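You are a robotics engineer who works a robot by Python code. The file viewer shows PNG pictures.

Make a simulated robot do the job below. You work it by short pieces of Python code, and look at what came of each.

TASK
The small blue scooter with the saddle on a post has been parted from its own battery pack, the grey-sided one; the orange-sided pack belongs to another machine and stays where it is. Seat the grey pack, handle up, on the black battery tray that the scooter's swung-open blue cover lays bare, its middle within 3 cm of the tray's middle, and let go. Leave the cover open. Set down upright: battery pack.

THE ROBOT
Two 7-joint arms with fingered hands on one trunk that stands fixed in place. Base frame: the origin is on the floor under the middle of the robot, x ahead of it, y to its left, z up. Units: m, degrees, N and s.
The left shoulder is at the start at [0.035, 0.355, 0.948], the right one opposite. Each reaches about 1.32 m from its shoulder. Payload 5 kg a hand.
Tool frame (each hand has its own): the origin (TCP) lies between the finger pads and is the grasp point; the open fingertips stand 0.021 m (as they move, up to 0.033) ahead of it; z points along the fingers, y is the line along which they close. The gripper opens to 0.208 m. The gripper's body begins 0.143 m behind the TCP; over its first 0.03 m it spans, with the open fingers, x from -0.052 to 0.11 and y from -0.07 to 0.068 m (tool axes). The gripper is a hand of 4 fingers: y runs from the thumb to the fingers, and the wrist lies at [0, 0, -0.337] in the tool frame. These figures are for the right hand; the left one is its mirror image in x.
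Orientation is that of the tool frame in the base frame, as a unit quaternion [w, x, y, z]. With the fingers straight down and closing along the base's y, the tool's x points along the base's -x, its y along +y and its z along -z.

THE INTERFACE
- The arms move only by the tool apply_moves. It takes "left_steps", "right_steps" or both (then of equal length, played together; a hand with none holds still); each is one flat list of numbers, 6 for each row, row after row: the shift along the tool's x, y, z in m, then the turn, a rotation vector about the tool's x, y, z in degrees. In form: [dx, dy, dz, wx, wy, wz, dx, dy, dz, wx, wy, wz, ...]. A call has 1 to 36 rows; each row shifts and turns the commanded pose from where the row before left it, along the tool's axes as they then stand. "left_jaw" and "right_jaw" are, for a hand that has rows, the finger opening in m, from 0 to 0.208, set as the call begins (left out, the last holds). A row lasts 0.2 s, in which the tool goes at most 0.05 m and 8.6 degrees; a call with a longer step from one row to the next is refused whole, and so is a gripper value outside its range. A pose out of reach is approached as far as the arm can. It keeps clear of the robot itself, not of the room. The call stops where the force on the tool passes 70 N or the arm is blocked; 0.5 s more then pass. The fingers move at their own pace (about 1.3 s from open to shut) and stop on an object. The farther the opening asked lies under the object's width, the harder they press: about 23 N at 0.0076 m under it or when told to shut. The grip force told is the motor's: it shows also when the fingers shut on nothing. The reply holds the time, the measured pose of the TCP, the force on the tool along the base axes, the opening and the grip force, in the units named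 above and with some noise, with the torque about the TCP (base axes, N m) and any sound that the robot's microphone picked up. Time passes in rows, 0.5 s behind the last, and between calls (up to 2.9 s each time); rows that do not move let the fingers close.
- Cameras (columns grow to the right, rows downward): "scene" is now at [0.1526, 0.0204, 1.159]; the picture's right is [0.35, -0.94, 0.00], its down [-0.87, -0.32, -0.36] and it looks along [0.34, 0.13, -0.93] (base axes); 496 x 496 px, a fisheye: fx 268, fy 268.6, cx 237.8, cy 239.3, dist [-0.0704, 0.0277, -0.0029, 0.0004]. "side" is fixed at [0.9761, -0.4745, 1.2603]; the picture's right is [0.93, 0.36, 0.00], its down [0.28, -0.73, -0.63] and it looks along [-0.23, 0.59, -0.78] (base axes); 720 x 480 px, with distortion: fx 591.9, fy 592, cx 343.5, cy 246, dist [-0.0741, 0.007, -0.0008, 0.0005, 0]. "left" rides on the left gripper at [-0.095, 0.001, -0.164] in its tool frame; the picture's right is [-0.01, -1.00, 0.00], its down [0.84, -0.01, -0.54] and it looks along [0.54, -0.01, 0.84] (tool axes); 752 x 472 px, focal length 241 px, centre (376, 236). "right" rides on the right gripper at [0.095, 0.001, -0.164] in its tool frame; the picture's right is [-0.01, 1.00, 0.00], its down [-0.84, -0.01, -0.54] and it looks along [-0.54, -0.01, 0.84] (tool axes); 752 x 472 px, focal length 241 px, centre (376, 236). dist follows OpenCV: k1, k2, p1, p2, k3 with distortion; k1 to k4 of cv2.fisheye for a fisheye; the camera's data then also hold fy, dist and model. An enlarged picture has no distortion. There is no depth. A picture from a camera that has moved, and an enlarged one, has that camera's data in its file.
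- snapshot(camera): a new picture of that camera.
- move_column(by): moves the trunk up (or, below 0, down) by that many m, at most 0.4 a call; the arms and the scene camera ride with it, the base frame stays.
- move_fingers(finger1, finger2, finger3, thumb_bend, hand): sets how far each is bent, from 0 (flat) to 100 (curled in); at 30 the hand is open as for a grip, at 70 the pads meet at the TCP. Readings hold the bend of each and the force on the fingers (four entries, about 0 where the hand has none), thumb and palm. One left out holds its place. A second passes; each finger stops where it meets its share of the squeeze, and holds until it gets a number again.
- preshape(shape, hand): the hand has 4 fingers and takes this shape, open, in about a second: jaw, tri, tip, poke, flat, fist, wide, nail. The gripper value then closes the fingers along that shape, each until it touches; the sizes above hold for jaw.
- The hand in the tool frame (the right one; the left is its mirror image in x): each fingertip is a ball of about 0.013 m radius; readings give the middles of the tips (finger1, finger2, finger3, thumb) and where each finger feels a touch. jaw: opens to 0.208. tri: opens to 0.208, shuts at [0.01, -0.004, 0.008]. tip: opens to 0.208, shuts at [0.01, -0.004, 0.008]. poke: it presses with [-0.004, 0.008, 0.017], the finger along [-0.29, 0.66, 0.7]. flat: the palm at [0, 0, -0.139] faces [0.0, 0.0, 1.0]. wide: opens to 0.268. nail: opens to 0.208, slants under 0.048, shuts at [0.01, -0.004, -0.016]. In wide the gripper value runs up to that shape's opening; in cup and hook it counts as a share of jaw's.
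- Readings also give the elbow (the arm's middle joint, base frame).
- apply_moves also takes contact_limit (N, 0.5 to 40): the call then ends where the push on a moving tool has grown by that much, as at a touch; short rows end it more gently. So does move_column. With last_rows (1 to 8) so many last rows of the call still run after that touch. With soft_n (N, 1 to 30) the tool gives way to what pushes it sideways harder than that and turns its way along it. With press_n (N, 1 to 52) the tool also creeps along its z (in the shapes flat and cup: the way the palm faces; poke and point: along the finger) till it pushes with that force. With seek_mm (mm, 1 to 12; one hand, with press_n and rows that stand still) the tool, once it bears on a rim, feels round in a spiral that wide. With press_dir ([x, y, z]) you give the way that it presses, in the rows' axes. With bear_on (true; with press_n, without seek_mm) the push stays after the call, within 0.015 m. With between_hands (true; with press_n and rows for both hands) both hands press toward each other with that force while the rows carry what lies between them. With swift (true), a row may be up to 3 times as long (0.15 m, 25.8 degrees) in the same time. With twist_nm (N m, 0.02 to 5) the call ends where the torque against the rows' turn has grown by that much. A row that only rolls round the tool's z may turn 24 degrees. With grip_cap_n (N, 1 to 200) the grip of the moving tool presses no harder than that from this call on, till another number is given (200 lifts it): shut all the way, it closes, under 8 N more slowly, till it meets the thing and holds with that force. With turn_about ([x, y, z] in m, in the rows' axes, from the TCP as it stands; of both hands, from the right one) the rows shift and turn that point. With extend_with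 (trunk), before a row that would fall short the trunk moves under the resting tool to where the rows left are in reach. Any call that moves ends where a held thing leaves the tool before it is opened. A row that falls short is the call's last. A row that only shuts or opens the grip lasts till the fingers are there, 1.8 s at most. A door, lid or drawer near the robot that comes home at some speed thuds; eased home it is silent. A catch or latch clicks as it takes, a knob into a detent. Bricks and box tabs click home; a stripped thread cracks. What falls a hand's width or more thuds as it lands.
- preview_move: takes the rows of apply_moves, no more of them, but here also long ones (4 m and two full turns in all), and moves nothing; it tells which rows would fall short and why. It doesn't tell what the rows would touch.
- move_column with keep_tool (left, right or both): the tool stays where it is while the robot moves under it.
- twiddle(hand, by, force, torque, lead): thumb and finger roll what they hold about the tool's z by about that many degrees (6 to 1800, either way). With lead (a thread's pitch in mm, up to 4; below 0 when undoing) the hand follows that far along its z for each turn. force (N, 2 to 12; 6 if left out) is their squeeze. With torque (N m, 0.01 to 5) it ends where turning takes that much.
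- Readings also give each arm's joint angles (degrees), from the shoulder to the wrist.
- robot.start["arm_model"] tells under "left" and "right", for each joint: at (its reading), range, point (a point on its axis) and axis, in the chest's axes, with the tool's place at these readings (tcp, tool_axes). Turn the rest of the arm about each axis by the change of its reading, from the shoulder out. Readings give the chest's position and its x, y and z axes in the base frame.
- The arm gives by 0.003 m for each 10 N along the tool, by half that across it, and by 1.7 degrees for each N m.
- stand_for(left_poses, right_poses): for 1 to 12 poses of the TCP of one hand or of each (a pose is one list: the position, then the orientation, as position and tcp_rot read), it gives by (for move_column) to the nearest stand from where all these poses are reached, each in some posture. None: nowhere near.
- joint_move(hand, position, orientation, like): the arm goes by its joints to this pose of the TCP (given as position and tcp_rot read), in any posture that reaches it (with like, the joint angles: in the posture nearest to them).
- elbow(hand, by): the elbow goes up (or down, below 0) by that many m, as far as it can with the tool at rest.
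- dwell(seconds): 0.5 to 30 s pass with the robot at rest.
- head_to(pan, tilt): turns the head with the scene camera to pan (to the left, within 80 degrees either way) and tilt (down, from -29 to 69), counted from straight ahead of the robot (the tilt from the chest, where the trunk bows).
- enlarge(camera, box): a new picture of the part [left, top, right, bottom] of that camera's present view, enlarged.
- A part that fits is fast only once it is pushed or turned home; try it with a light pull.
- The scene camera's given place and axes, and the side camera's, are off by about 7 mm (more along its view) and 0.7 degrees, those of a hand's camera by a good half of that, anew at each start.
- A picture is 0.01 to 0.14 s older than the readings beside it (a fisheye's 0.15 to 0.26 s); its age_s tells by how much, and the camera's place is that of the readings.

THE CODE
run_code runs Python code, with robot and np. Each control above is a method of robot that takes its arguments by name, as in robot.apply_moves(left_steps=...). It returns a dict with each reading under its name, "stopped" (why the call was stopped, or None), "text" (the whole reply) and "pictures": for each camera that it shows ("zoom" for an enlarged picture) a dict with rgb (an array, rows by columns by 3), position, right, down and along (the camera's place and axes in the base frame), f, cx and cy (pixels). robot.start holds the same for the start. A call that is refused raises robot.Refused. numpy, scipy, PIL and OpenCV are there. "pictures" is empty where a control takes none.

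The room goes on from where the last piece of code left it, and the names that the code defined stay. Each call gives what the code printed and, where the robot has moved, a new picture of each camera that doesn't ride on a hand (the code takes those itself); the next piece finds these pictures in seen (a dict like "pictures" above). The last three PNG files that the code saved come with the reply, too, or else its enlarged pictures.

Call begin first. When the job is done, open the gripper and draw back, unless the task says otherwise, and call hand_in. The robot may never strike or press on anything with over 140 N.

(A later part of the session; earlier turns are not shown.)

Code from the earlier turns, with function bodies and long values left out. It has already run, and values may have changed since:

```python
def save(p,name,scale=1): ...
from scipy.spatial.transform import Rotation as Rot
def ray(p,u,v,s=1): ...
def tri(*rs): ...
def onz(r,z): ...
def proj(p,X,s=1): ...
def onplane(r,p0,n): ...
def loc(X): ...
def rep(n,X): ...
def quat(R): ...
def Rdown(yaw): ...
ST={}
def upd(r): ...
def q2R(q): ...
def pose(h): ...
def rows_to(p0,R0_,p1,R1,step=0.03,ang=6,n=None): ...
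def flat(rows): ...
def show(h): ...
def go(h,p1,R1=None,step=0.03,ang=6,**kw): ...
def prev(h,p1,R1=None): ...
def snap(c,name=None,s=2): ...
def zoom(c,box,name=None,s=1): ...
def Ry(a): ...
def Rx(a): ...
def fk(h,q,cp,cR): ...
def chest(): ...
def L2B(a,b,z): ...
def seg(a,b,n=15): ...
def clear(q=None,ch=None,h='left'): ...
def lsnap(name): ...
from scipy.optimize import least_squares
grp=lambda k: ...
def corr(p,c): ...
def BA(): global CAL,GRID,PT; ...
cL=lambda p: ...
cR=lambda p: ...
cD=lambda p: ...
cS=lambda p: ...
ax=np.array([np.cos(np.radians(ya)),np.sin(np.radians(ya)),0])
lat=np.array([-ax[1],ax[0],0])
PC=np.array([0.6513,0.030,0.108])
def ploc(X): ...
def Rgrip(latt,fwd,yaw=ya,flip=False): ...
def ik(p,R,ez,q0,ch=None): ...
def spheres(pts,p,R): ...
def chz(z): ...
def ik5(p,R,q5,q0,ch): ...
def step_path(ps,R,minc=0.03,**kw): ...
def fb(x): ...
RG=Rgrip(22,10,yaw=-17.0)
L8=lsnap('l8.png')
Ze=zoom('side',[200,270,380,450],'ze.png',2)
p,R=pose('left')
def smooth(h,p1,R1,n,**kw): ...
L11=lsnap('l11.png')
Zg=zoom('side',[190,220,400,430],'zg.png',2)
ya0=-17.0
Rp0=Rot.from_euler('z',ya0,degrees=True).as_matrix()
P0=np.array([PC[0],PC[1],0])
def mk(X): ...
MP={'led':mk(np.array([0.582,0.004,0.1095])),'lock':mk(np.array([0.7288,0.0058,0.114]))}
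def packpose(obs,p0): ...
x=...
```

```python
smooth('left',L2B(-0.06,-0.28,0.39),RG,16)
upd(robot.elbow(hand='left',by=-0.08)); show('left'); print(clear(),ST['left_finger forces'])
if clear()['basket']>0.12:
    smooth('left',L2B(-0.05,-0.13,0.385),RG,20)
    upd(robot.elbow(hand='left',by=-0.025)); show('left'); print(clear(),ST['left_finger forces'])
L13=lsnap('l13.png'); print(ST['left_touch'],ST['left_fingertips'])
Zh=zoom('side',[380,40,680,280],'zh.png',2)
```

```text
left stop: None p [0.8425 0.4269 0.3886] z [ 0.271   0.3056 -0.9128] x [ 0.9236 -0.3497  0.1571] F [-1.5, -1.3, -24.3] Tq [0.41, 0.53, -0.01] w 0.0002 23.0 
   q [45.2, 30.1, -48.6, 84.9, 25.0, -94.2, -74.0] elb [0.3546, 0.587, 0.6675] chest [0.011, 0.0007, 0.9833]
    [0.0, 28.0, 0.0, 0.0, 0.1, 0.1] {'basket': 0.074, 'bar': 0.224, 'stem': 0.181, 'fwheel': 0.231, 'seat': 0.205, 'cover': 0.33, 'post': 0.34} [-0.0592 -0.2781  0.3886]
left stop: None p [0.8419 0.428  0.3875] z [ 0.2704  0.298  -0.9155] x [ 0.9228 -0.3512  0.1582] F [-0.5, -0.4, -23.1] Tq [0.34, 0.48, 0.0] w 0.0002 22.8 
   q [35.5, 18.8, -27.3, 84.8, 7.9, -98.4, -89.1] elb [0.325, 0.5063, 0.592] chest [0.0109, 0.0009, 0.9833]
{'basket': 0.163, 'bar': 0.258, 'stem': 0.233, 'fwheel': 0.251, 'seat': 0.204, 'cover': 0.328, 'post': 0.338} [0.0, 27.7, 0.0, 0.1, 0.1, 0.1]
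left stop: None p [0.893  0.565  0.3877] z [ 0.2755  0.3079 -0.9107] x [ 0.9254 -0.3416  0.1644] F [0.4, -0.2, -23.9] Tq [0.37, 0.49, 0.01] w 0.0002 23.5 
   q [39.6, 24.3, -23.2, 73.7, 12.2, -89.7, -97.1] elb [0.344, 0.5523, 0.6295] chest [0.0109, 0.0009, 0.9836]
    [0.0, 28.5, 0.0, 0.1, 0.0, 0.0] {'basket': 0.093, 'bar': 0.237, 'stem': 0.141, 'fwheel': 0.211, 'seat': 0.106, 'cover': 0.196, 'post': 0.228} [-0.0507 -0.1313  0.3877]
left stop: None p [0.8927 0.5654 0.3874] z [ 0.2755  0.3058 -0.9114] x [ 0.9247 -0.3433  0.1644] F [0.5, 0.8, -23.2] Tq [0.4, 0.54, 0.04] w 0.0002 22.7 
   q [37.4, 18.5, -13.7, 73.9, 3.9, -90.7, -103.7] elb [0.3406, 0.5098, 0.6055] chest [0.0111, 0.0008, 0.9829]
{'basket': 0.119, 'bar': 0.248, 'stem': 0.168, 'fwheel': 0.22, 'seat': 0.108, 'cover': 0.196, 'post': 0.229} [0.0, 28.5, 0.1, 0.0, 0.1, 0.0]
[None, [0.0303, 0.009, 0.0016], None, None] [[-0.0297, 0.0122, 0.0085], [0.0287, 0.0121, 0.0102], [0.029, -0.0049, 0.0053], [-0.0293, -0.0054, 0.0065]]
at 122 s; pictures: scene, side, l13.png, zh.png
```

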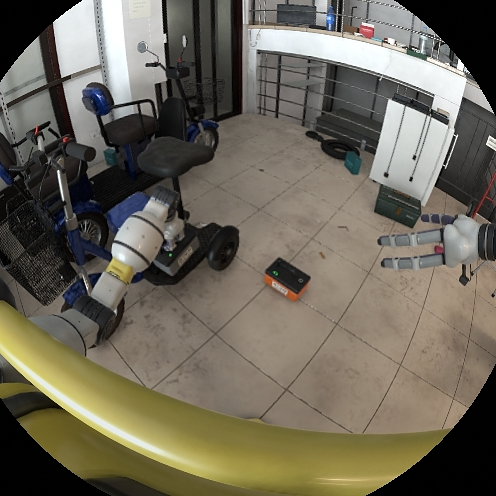

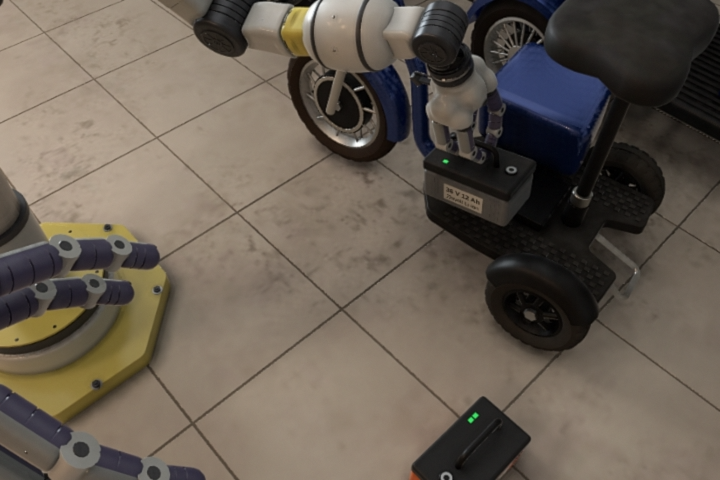

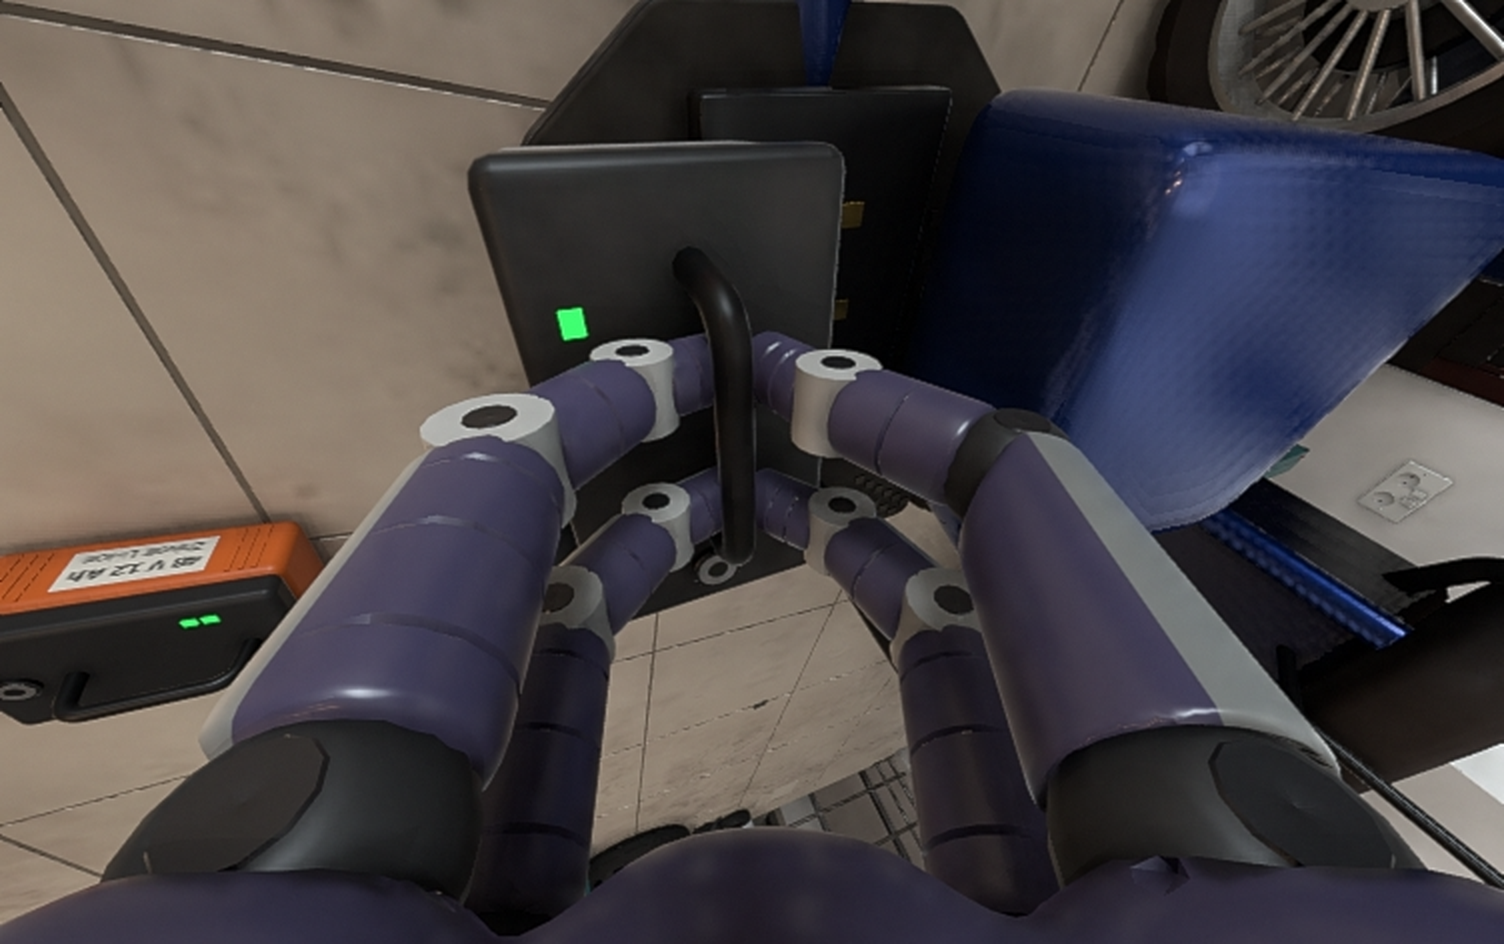

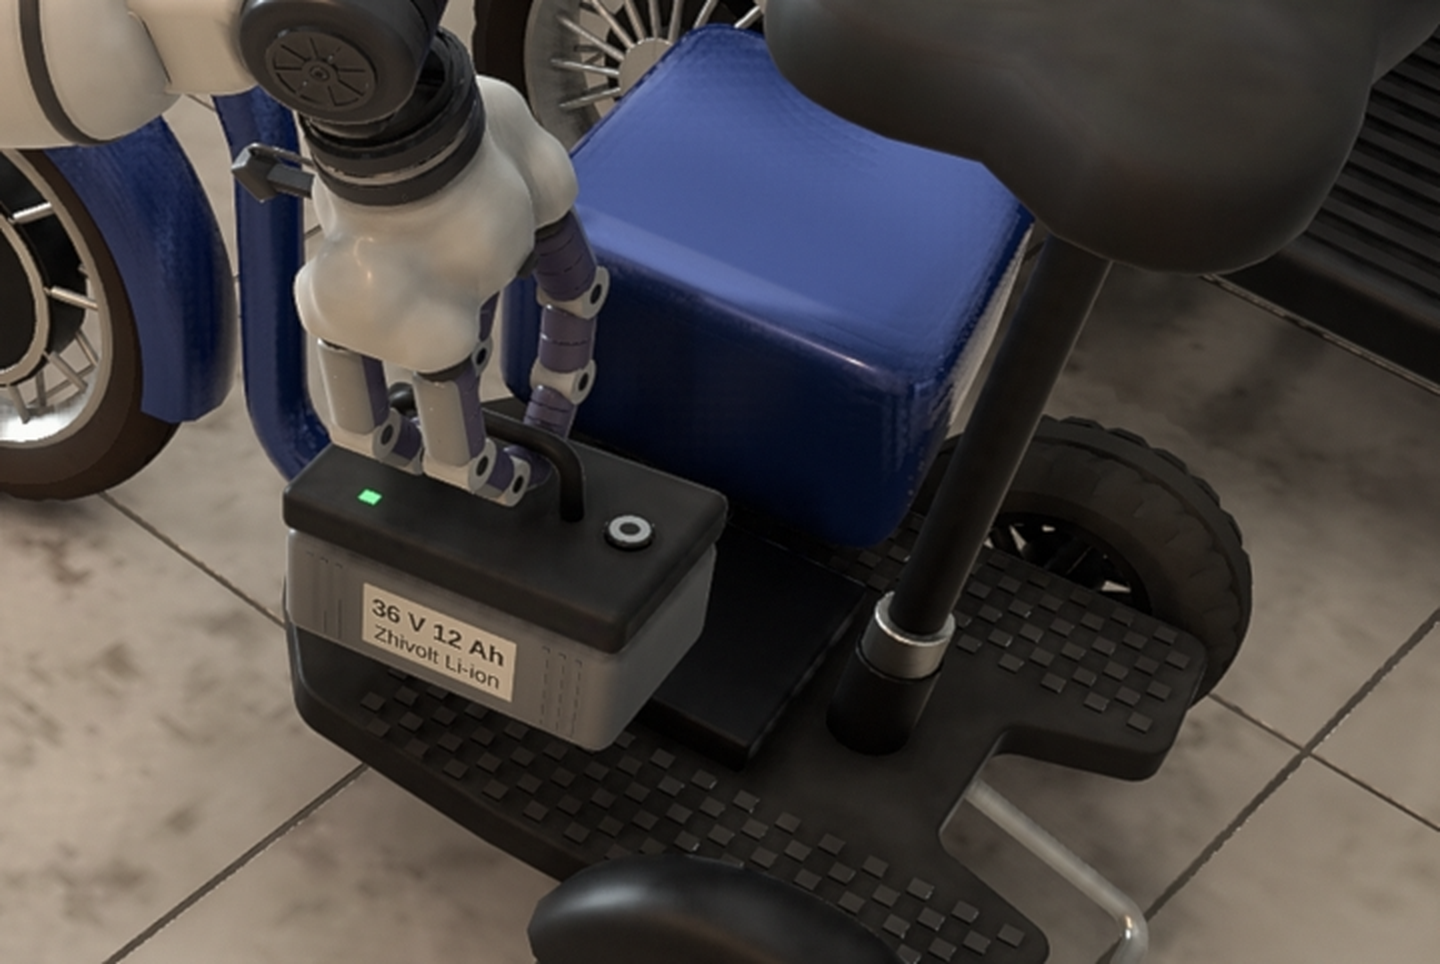

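```python
x=packpose([('led',cL(L13),(572,324)),('lock',cL(L13),(716,571)),('fn',cL(L13),(480,171)),('ff',cL(L13),(834,153)),('lock',cD(Zh),(629,528)),('led',cD(Zh),(370,497)),('rn',cD(Zh),(620,615)),('rf',cD(Zh),(720,500)),('bn',cD(Zh),(598,749))],pose('left')[0]-[0,0,0.15])
print('rel to tcp',(x[:3]-pose('left')[0])@np.c_[ax,lat,[0,0,1]])
upd(robot.elbow(hand='left',by=-0.02)); show('left'); print(clear(),ST['left_finger forces'])
smooth('left',L2B(-0.036,-0.02,0.372),RG,30,contact_limit=8)
L14=lsnap('l14.png'); print(ST['left_touch'],ST['left_fingertips'])
Zi=zoom('side',[400,20,680,260],'zi.png',2)
```

```text
pack bottom centre [0.9215 0.545  0.245 ] loc [-0.0177 -0.1421  0.245 ] yaw,pitch,roll [-18.2352  -7.4839  -0.4965] res 0.0014562603286009008
rel to tcp [ 0.0332 -0.0108 -0.1422]
left stop: None p [0.893  0.565  0.3874] z [ 0.2758  0.3076 -0.9107] x [ 0.9248 -0.3434  0.164 ] F [0.1, 0.1, -24.5] Tq [0.41, 0.53, 0.01] w 0.0002 22.9 
   q [36.4, 12.7, -5.1, 73.9, -4.3, -90.6, -110.1] elb [0.3413, 0.4658, 0.5903] chest [0.0114, 0.0007, 0.9846]
{'basket': 0.147, 'bar': 0.253, 'stem': 0.189, 'fwheel': 0.237, 'seat': 0.106, 'cover': 0.196, 'post': 0.228} [0.1, 28.5, 0.1, 0.1, 0.0, 0.1]
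left stop: None p [0.9398 0.6695 0.3707] z [ 0.2762  0.3008 -0.9128] x [ 0.9222 -0.3504  0.1635] F [-0.7, 0.1, -22.7] Tq [0.4, 0.49, -0.02] w 0.0002 23.3 
   q [43.8, 17.0, -3.2, 57.2, -0.8, -80.5, -115.5] elb [0.3806, 0.4998, 0.6427] chest [0.0109, -0.0001, 0.985]
    [0.1, 28.6, 0.1, 0.1, 0.1, 0.0] {'basket': 0.096, 'bar': 0.238, 'stem': 0.117, 'fwheel': 0.206, 'seat': 0.066, 'cover': 0.099, 'post': 0.163} [-0.0361 -0.0177  0.3707]
[None, [0.0298, 0.009, 0.0011], None, None] [[-0.0293, 0.0132, 0.0082], [0.0287, 0.0121, 0.0102], [0.029, -0.0049, 0.0053], [-0.0293, -0.0054, 0.0065]]
at 131 s; pictures: scene, side, l14.png, zi.png
```

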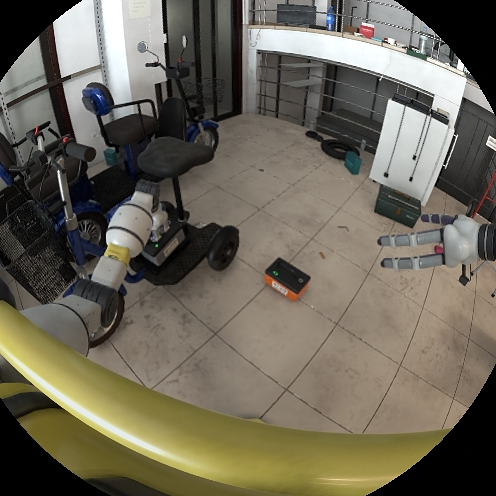

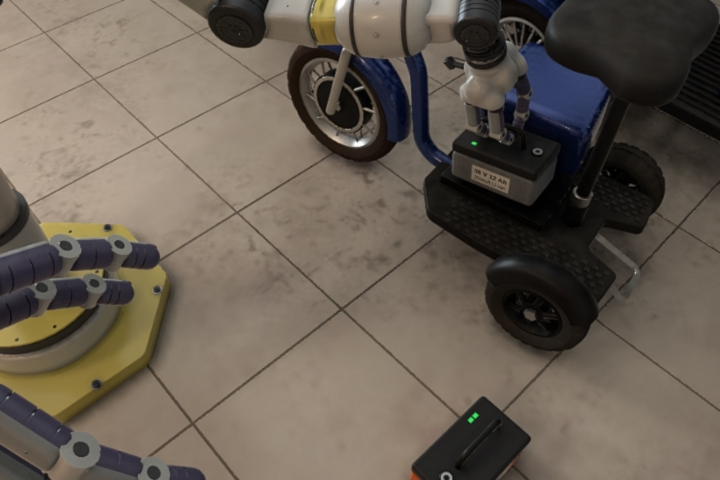

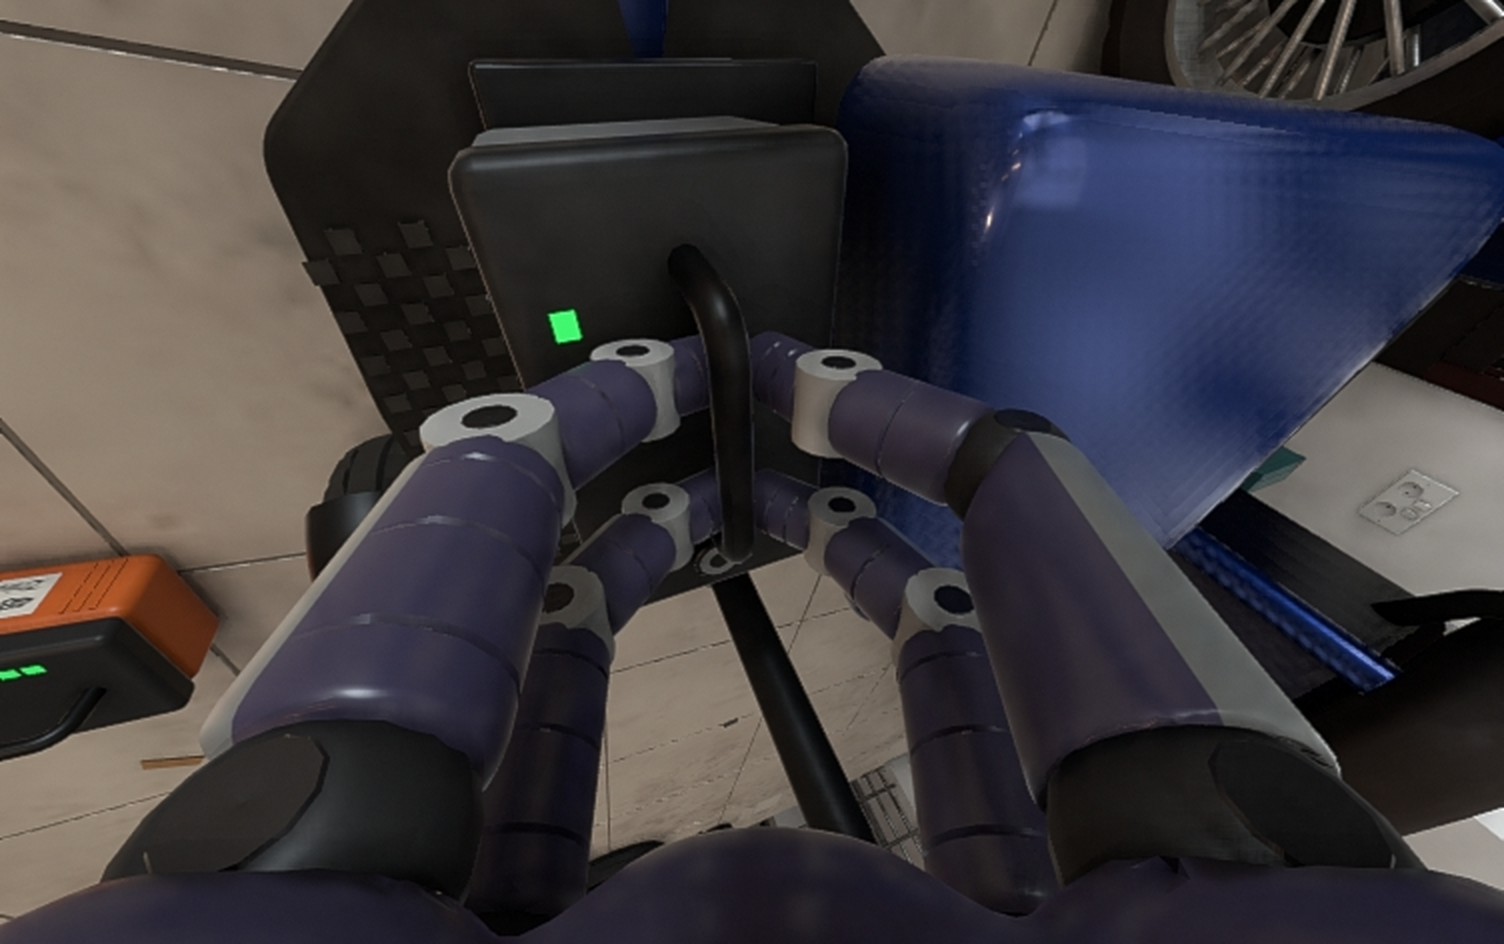

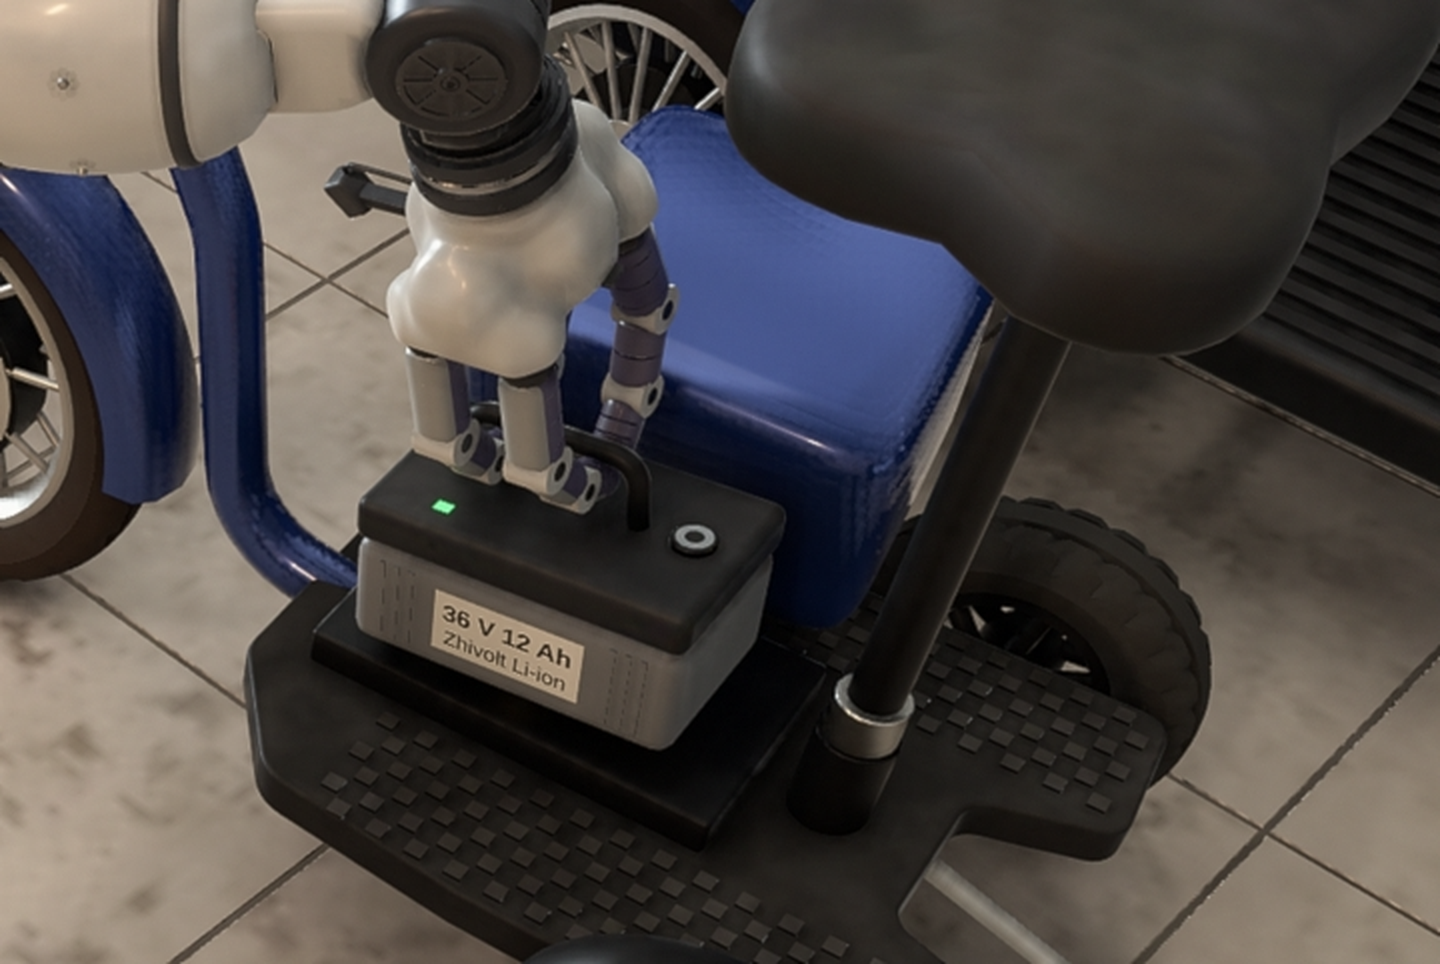

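```python
smooth('left',L2B(-0.033,0.002,0.363),RG,12,contact_limit=8)
upd(robot.dwell(seconds=4))
fs=[]
for i in range(4):
    upd(robot.dwell(seconds=0.5)); fs.append(ST['left_force']+ST['left_ft_torque'])
print(np.array(fs))
L15=lsnap('l15.png'); show('left'); print(loc(pose('left')[0]),ST['left_touch'],ST['left_finger forces'])
Zj=zoom('side',[420,80,620,250],'zj.png',2)
```

```text
left stop: None p [0.9492 0.6862 0.3645] z [ 0.2762  0.3008 -0.9128] x [ 0.9222 -0.3504  0.1635] F [-0.7, -0.8, -23.6] Tq [0.45, 0.51, -0.02] w 0.0002 22.7 
   q [45.5, 17.7, -3.2, 53.0, -0.3, -77.9, -116.4] elb [0.3904, 0.5075, 0.6554] chest [0.0109, -0.0001, 0.9849]
    [0.1, 28.5, 0.0, 0.1, 0.1, 0.0] {'basket': 0.09, 'bar': 0.229, 'stem': 0.105, 'fwheel': 0.202, 'seat': 0.062, 'cover': 0.08, 'post': 0.155} [-0.032   0.001   0.3645]
[[ -0.4    0.1  -23.3    0.45   0.44  -0.01]
 [  0.3    1.1  -23.2    0.44   0.48   0.01]
 [  0.1   -0.2  -22.9    0.43   0.53   0.04]
 [ -0.6    0.1  -23.6    0.41   0.49  -0.01]]
left stop: None p [0.9492 0.6862 0.3647] z [ 0.2764  0.3026 -0.9122] x [ 0.9223 -0.3505  0.1632] F [-0.4, -0.1, -23.1] Tq [0.39, 0.47, 0.01] w 0.0002 23.5 
   q [45.4, 17.7, -3.2, 53.0, -0.3, -77.9, -116.4] elb [0.3897, 0.5079, 0.6545] chest [0.0108, -0.0001, 0.985]
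[-0.032   0.001   0.3647] [None, [0.0304, 0.0095, 0.0012], None, None] [0.0, 28.5, 0.0, 0.1, 0.0, 0.0]
at 141 s; pictures: scene, side, l15.png, zj.png
```

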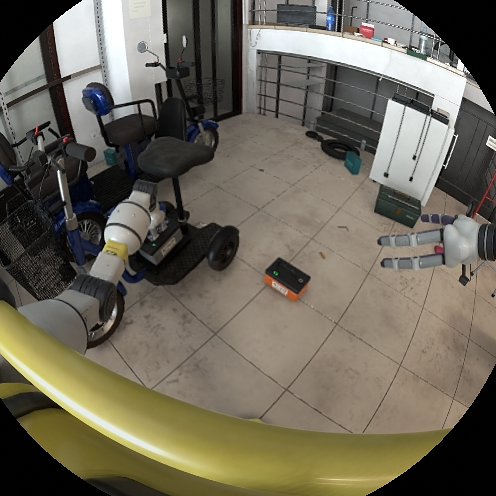

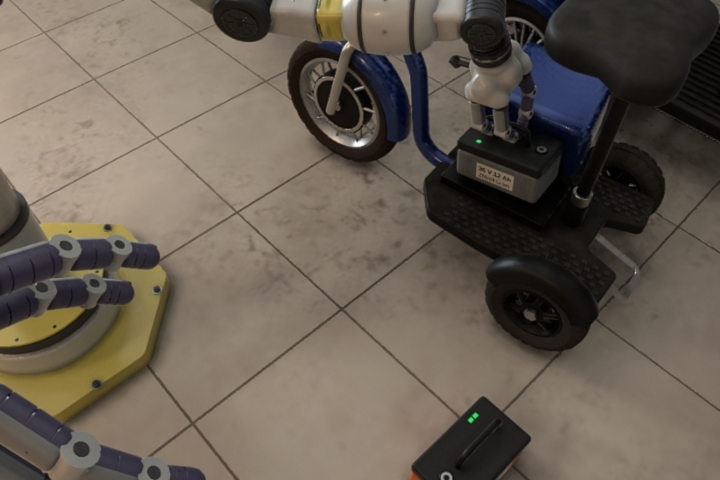

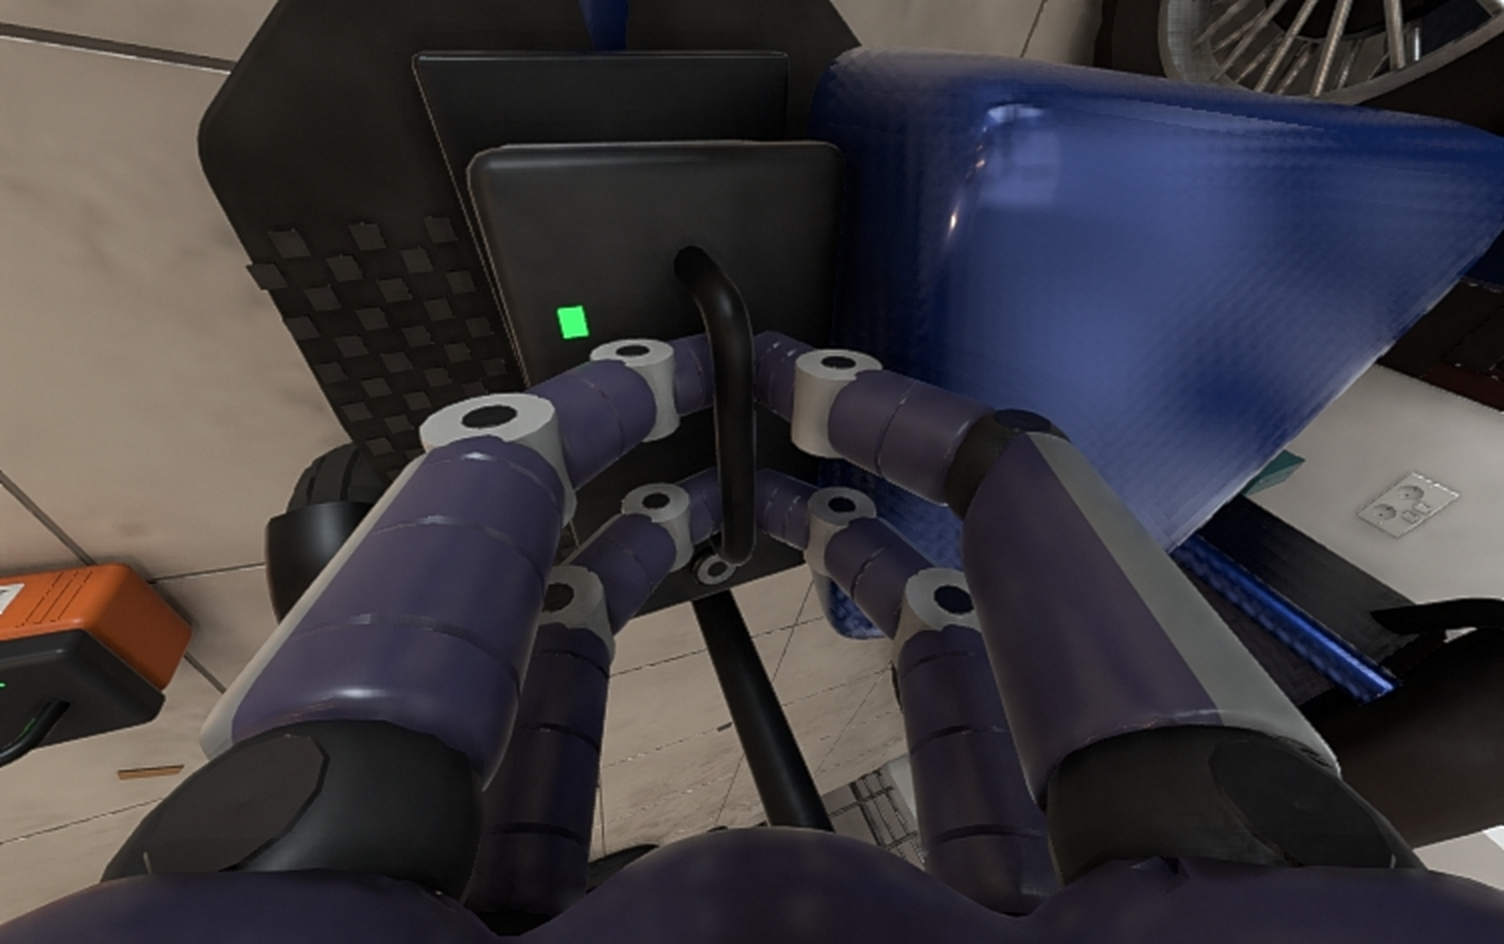

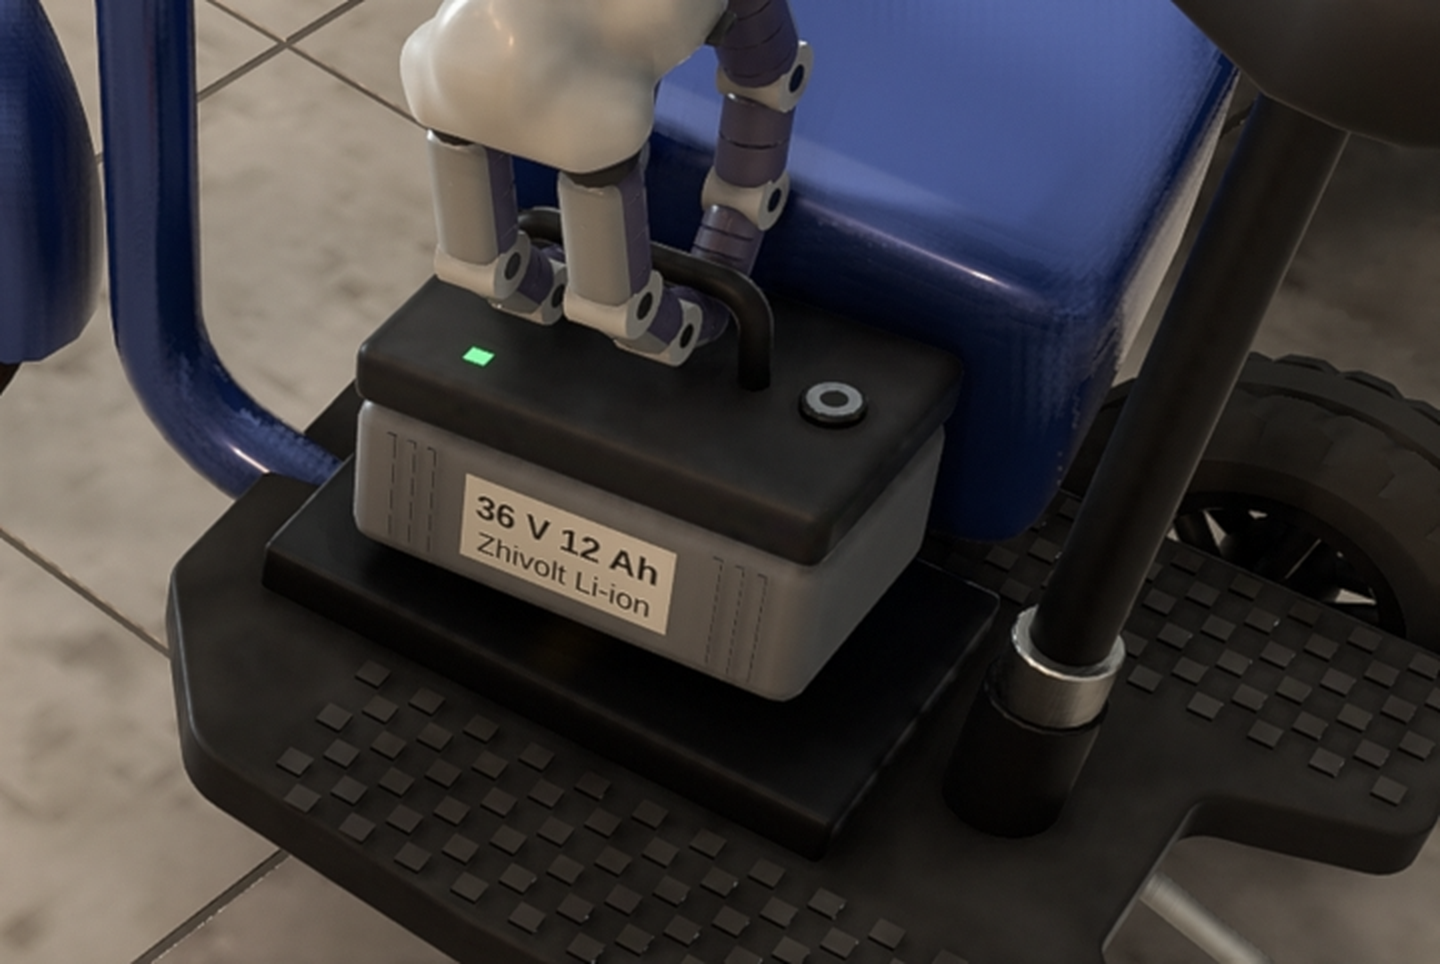

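```python
x=packpose([('led',cL(L15),(572.5,322)),('lock',cL(L15),(714,570)),('fn',cL(L15),(480,167)),('ff',cL(L15),(836,151)),('lock',cD(Zj),(833,399)),('led',cD(Zj),(478,356)),('rn',cD(Zj),(820,522)),('rf',cD(Zj),(955,362)),('bn',cD(Zj),(785,700))],pose('left')[0]-[0,0,0.15])
print('tray corners in L15',[loc(onz(ray(cL(L15),*uv,2),0.196)) for uv in [(415,54),(788,54)]])
go('left',L2B(-0.033,0.003,0.346),RG,step=0.0015,contact_limit=6)
upd(robot.dwell(seconds=0.5)); show('left'); print(loc(pose('left')[0]),ST['left_finger forces'])
```

```text
pack bottom centre [0.9755 0.6678 0.2222] loc [-0.0014 -0.009   0.2222] yaw,pitch,roll [-18.7525  -6.6926   1.4374] res 0.0012449482688668967
tray corners in L15 [array([-0.144 , -0.0872,  0.196 ]), array([-0.1426,  0.0864,  0.196 ])]
left stop: None p [0.9505 0.6879 0.346 ] z [ 0.2762  0.3008 -0.9128] x [ 0.9222 -0.3504  0.1635] F [1.3, 0.2, -19.9] Tq [0.37, 0.51, -0.01] w 0.0002 23.0 
   q [45.8, 17.5, -3.5, 50.4, -0.3, -75.7, -116.1] elb [0.3919, 0.5053, 0.6535] chest [0.0107, -0.0002, 0.985]
left stop: None p [0.9505 0.6878 0.346 ] z [ 0.2762  0.3008 -0.9128] x [ 0.9222 -0.3504  0.1635] F [1.2, -0.7, -19.6] Tq [0.38, 0.54, 0.0] w 0.0002 22.7 
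   q [45.7, 17.5, -3.5, 50.5, -0.3, -75.7, -116.1] elb [0.3899, 0.5079, 0.6555] chest [0.0107, -0.0002, 0.985]
[-0.0312  0.0029  0.346 ] [0.0, 27.6, 0.0, 0.0, 0.1, 0.0]
at 144 s; pictures: scene, side
```

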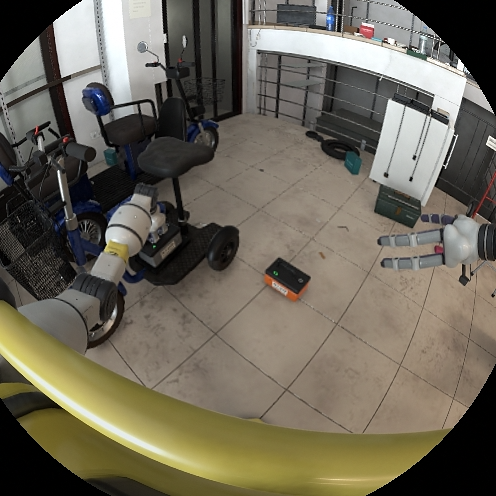

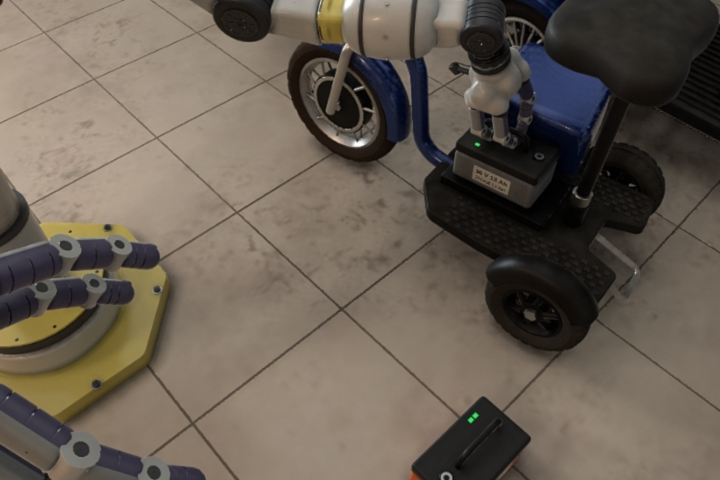

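```python
def rel(d,n,**kw):
    p,R=pose('left'); r=upd(robot.apply_moves(left_steps=flat([list(R.T@np.array(d)/n)+[0,0,0]]*n),**kw)); show('left'); print('  ',loc(pose('left')[0]),ST['left_finger forces']); return r
rel(0.012*ax+[0,0,-0.008],8)
for i in range(3):
    if ST['left_force'][2]<-6: rel(0.001*ax+[0,0,-0.003],3)
L16=lsnap('l16.png'); show('left'); print(ST['left_mean force'],ST['left_touch'],ST['left_finger forces'])
Zk=zoom('side',[420,80,620,250],'zk.png',2)
```

```text
left stop: None p [0.9604 0.6847 0.3414] z [ 0.2745  0.303  -0.9126] x [ 0.9227 -0.3502  0.1613] F [-2.0, -0.4, -13.5] Tq [0.28, 0.36, -0.04] w 0.0002 23.7 
   q [47.7, 17.0, -4.1, 46.5, -0.7, -73.7, -115.8] elb [0.4023, 0.5021, 0.6642] chest [0.0112, -0.0001, 0.9853]
   [-0.0208  0.0028  0.3414] [0.0, 24.3, 0.0, 0.0, 0.0, 0.1]
left stop: None p [0.9616 0.6843 0.341 ] z [ 0.2786  0.3025 -0.9115] x [ 0.9217 -0.3511  0.1651] F [-5.6, -0.1, -6.9] Tq [0.19, 0.37, -0.08] w 0.0002 23.4 
   q [47.7, 17.0, -4.1, 46.4, -0.7, -73.4, -115.7] elb [0.4023, 0.5021, 0.6642] chest [0.011, -0.0003, 0.9853]
   [-0.0195  0.0028  0.341 ] [0.1, 0.0, 0.0, 0.1, 0.1, 0.1]
left stop: None p [0.9625 0.6845 0.3405] z [ 0.2786  0.3025 -0.9115] x [ 0.9217 -0.3511  0.1651] F [-7.1, -0.5, -2.1] Tq [0.2, 0.44, -0.01] w 0.0002 23.0 
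   q [47.9, 17.0, -4.1, 45.9, -0.7, -73.2, -115.8] elb [0.4036, 0.5033, 0.666] chest [0.0107, -0.0005, 0.9853]
   [-0.0187  0.0032  0.3405] [0.0, 0.0, 0.0, 0.0, 0.0, 0.1]
left stop: None p [0.9626 0.6844 0.3405] z [ 0.277   0.3025 -0.912 ] x [ 0.9215 -0.3526  0.1628] F [-7.1, 0.1, -1.0] Tq [0.17, 0.41, -0.04] w 0.0002 23.0 
   q [47.9, 16.9, -4.2, 45.9, -0.7, -73.2, -115.8] elb [0.4036, 0.5033, 0.666] chest [0.0107, -0.0005, 0.9852]
[-7.0, 0.15, -1.51] [None, [0.0301, 0.0078, 0.0019], None, None] [0.1, 0.1, 0.0, 0.0, 0.0, 0.0]
at 148 s; pictures: scene, side, l16.png, zk.png
```

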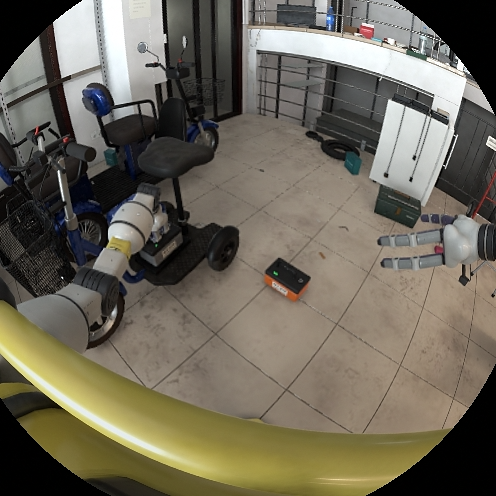

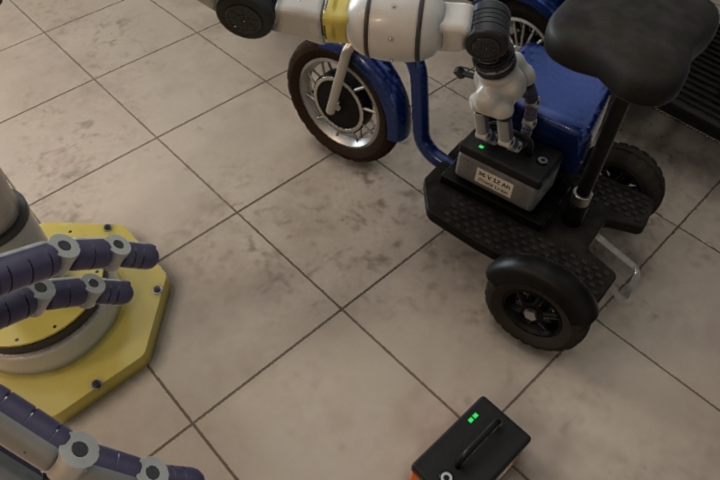

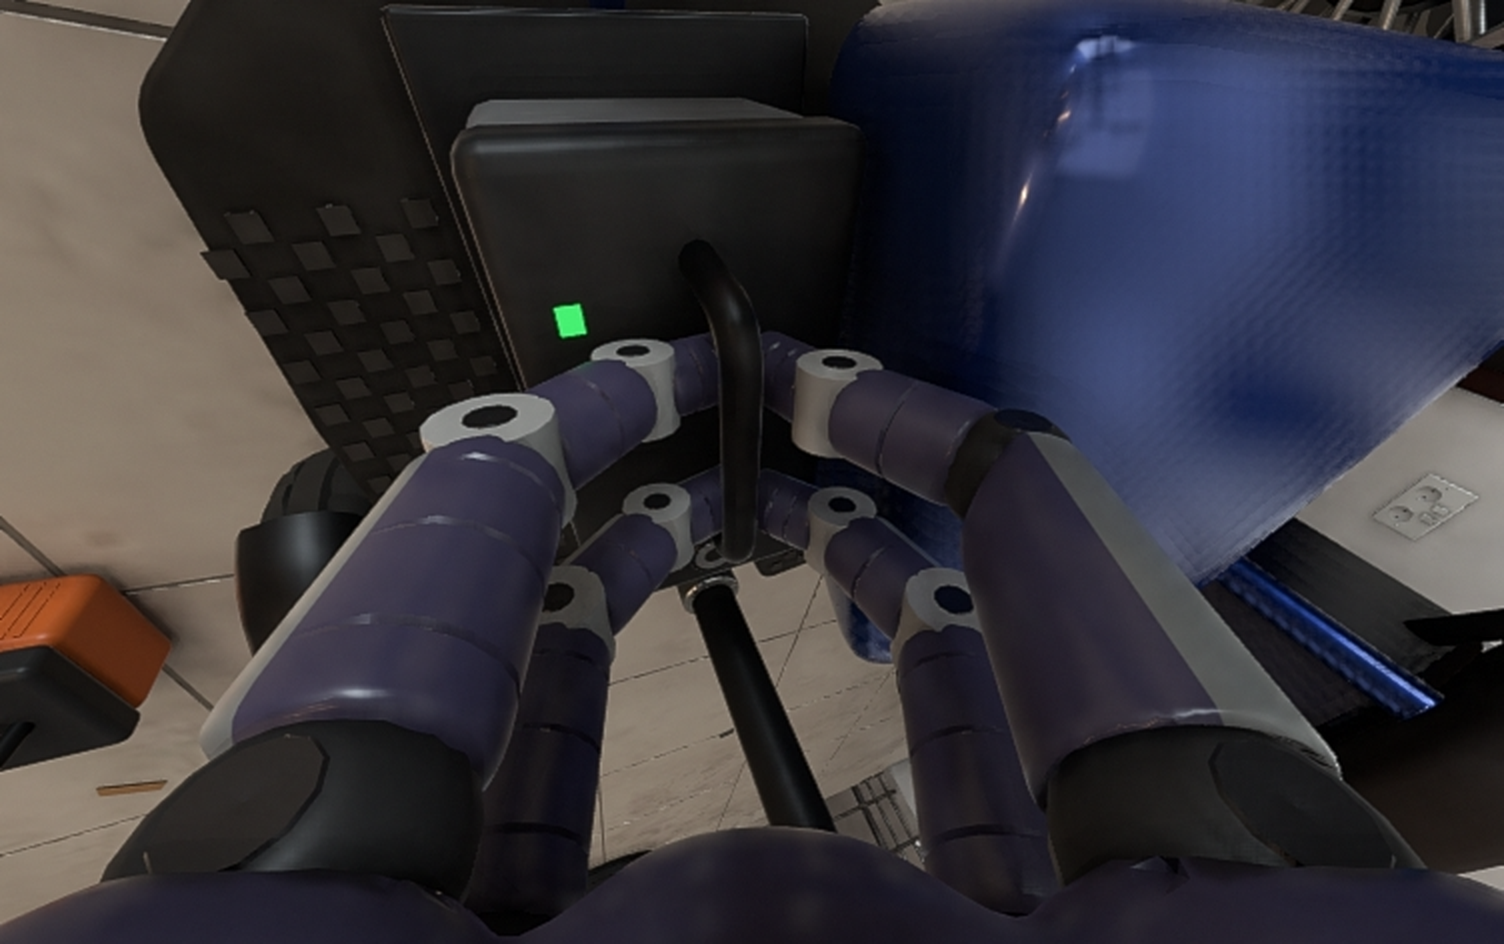

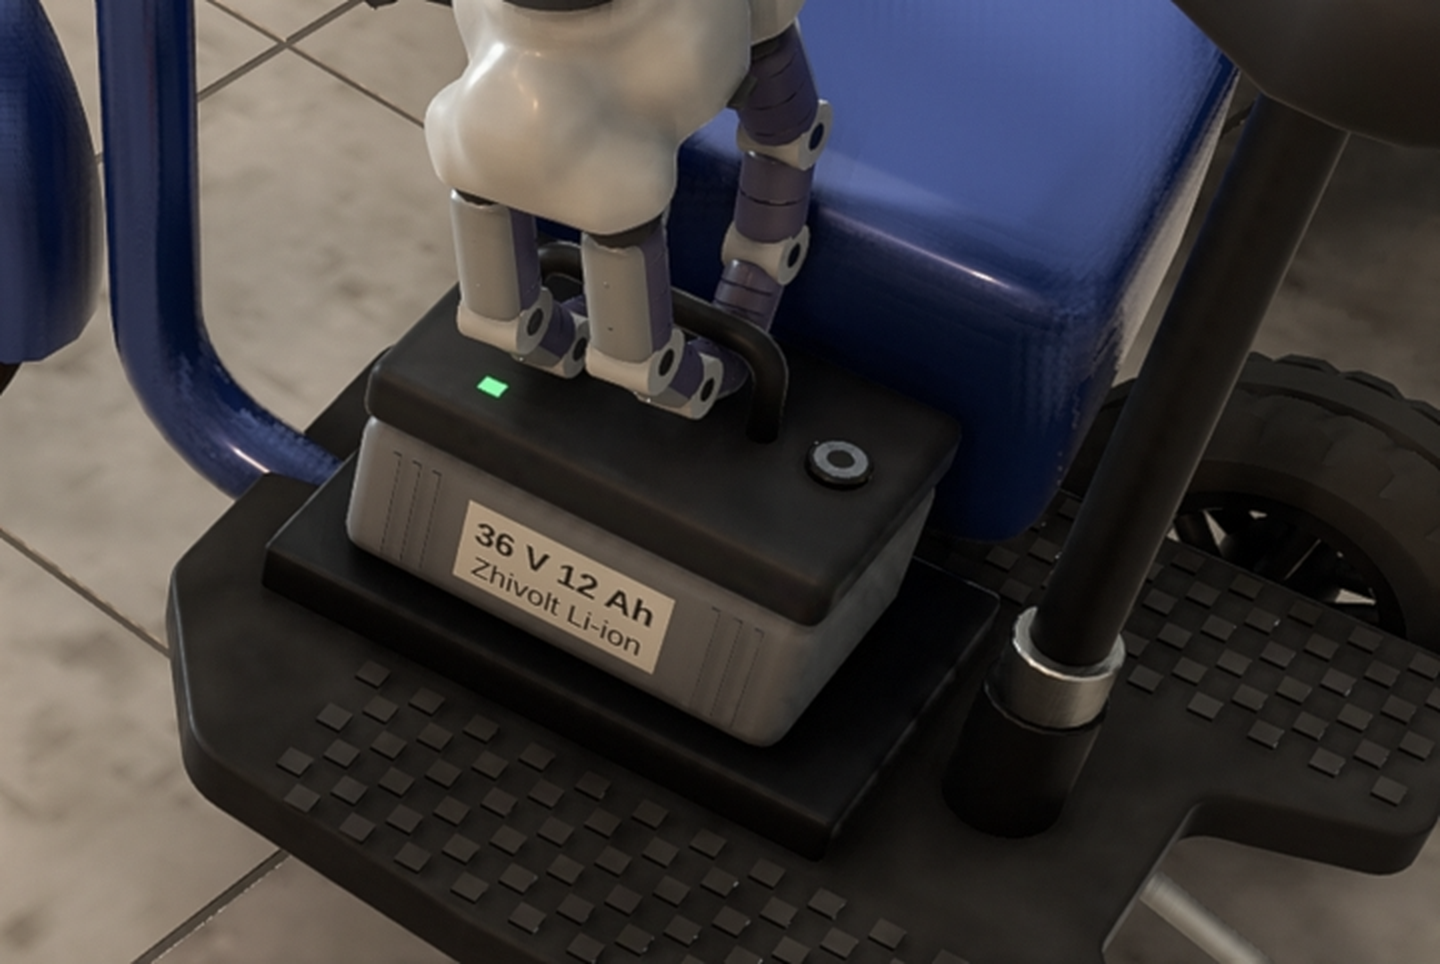

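```python
x=packpose([('led',cL(L16),(570,320.5)),('fn',cL(L16),(464,142)),('ff',cL(L16),(853,131)),('lock',cD(Zk),(840,459)),('led',cD(Zk),(492,386)),('rn',cD(Zk),(818,588)),('rf',cD(Zk),(955,427)),('bn',cD(Zk),(766,745))],pose('left')[0]-[0,0,0.15])
print('tray corners in L16',[loc(onz(ray(cL(L16),*uv,2),0.196)) for uv in [(384,8),(807,16)]])
rel(-0.004*ax,4)
r=upd(robot.apply_moves(left_steps=[0]*18,left_jaw=0.03)); show('left'); print(loc(pose('left')[0]),ST['left_finger forces'],ST['left_fingertips'])
L17=lsnap('l17.png')
Zl=zoom('side',[420,80,620,250],'zl.png',2)
```

```text
pack bottom centre [0.9726 0.6732 0.1982] loc [-0.0058 -0.0046  0.1982] yaw,pitch,roll [-18.308   -0.3369   1.2877] res 0.002502370356357364
tray corners in L16 [array([-0.1438, -0.0848,  0.196 ]), array([-0.143 ,  0.0886,  0.196 ])]
left stop: None p [0.962  0.6843 0.3404] z [ 0.2821  0.2999 -0.9113] x [ 0.9207 -0.3515  0.1693] F [2.4, 2.0, -2.3] Tq [0.26, 0.37, 0.04] w 0.0002 23.4 
   q [47.5, 17.0, -4.1, 46.6, -0.7, -73.2, -115.6] elb [0.4029, 0.5013, 0.6654] chest [0.0109, -0.0004, 0.9852]
   [-0.0192  0.0029  0.3404] [0.1, 0.0, 0.0, 0.0, 0.0, 0.1]
left stop: None p [0.9623 0.6781 0.344 ] z [ 0.275   0.3235 -0.9054] x [ 0.9215 -0.3572  0.1523] F [-1.7, -13.7, 4.5] Tq [0.65, -0.11, -0.06] w 0.029 5.9 
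   q [47.6, 16.6, -5.1, 46.8, -1.9, -73.8, -114.8] elb [0.4029, 0.4986, 0.6641] chest [0.0115, 0.0001, 0.986]
[-0.0171 -0.003   0.344 ] [0.1, 0.0, 7.9, 0.0, 5.7, 0.1] [[-0.0286, 0.0233, 0.0071], [0.0293, 0.0225, 0.0075], [0.0287, -0.0176, 0.0054], [-0.0281, -0.0236, 0.0072]]
at 152 s; pictures: scene, side, l17.png, zl.png
```

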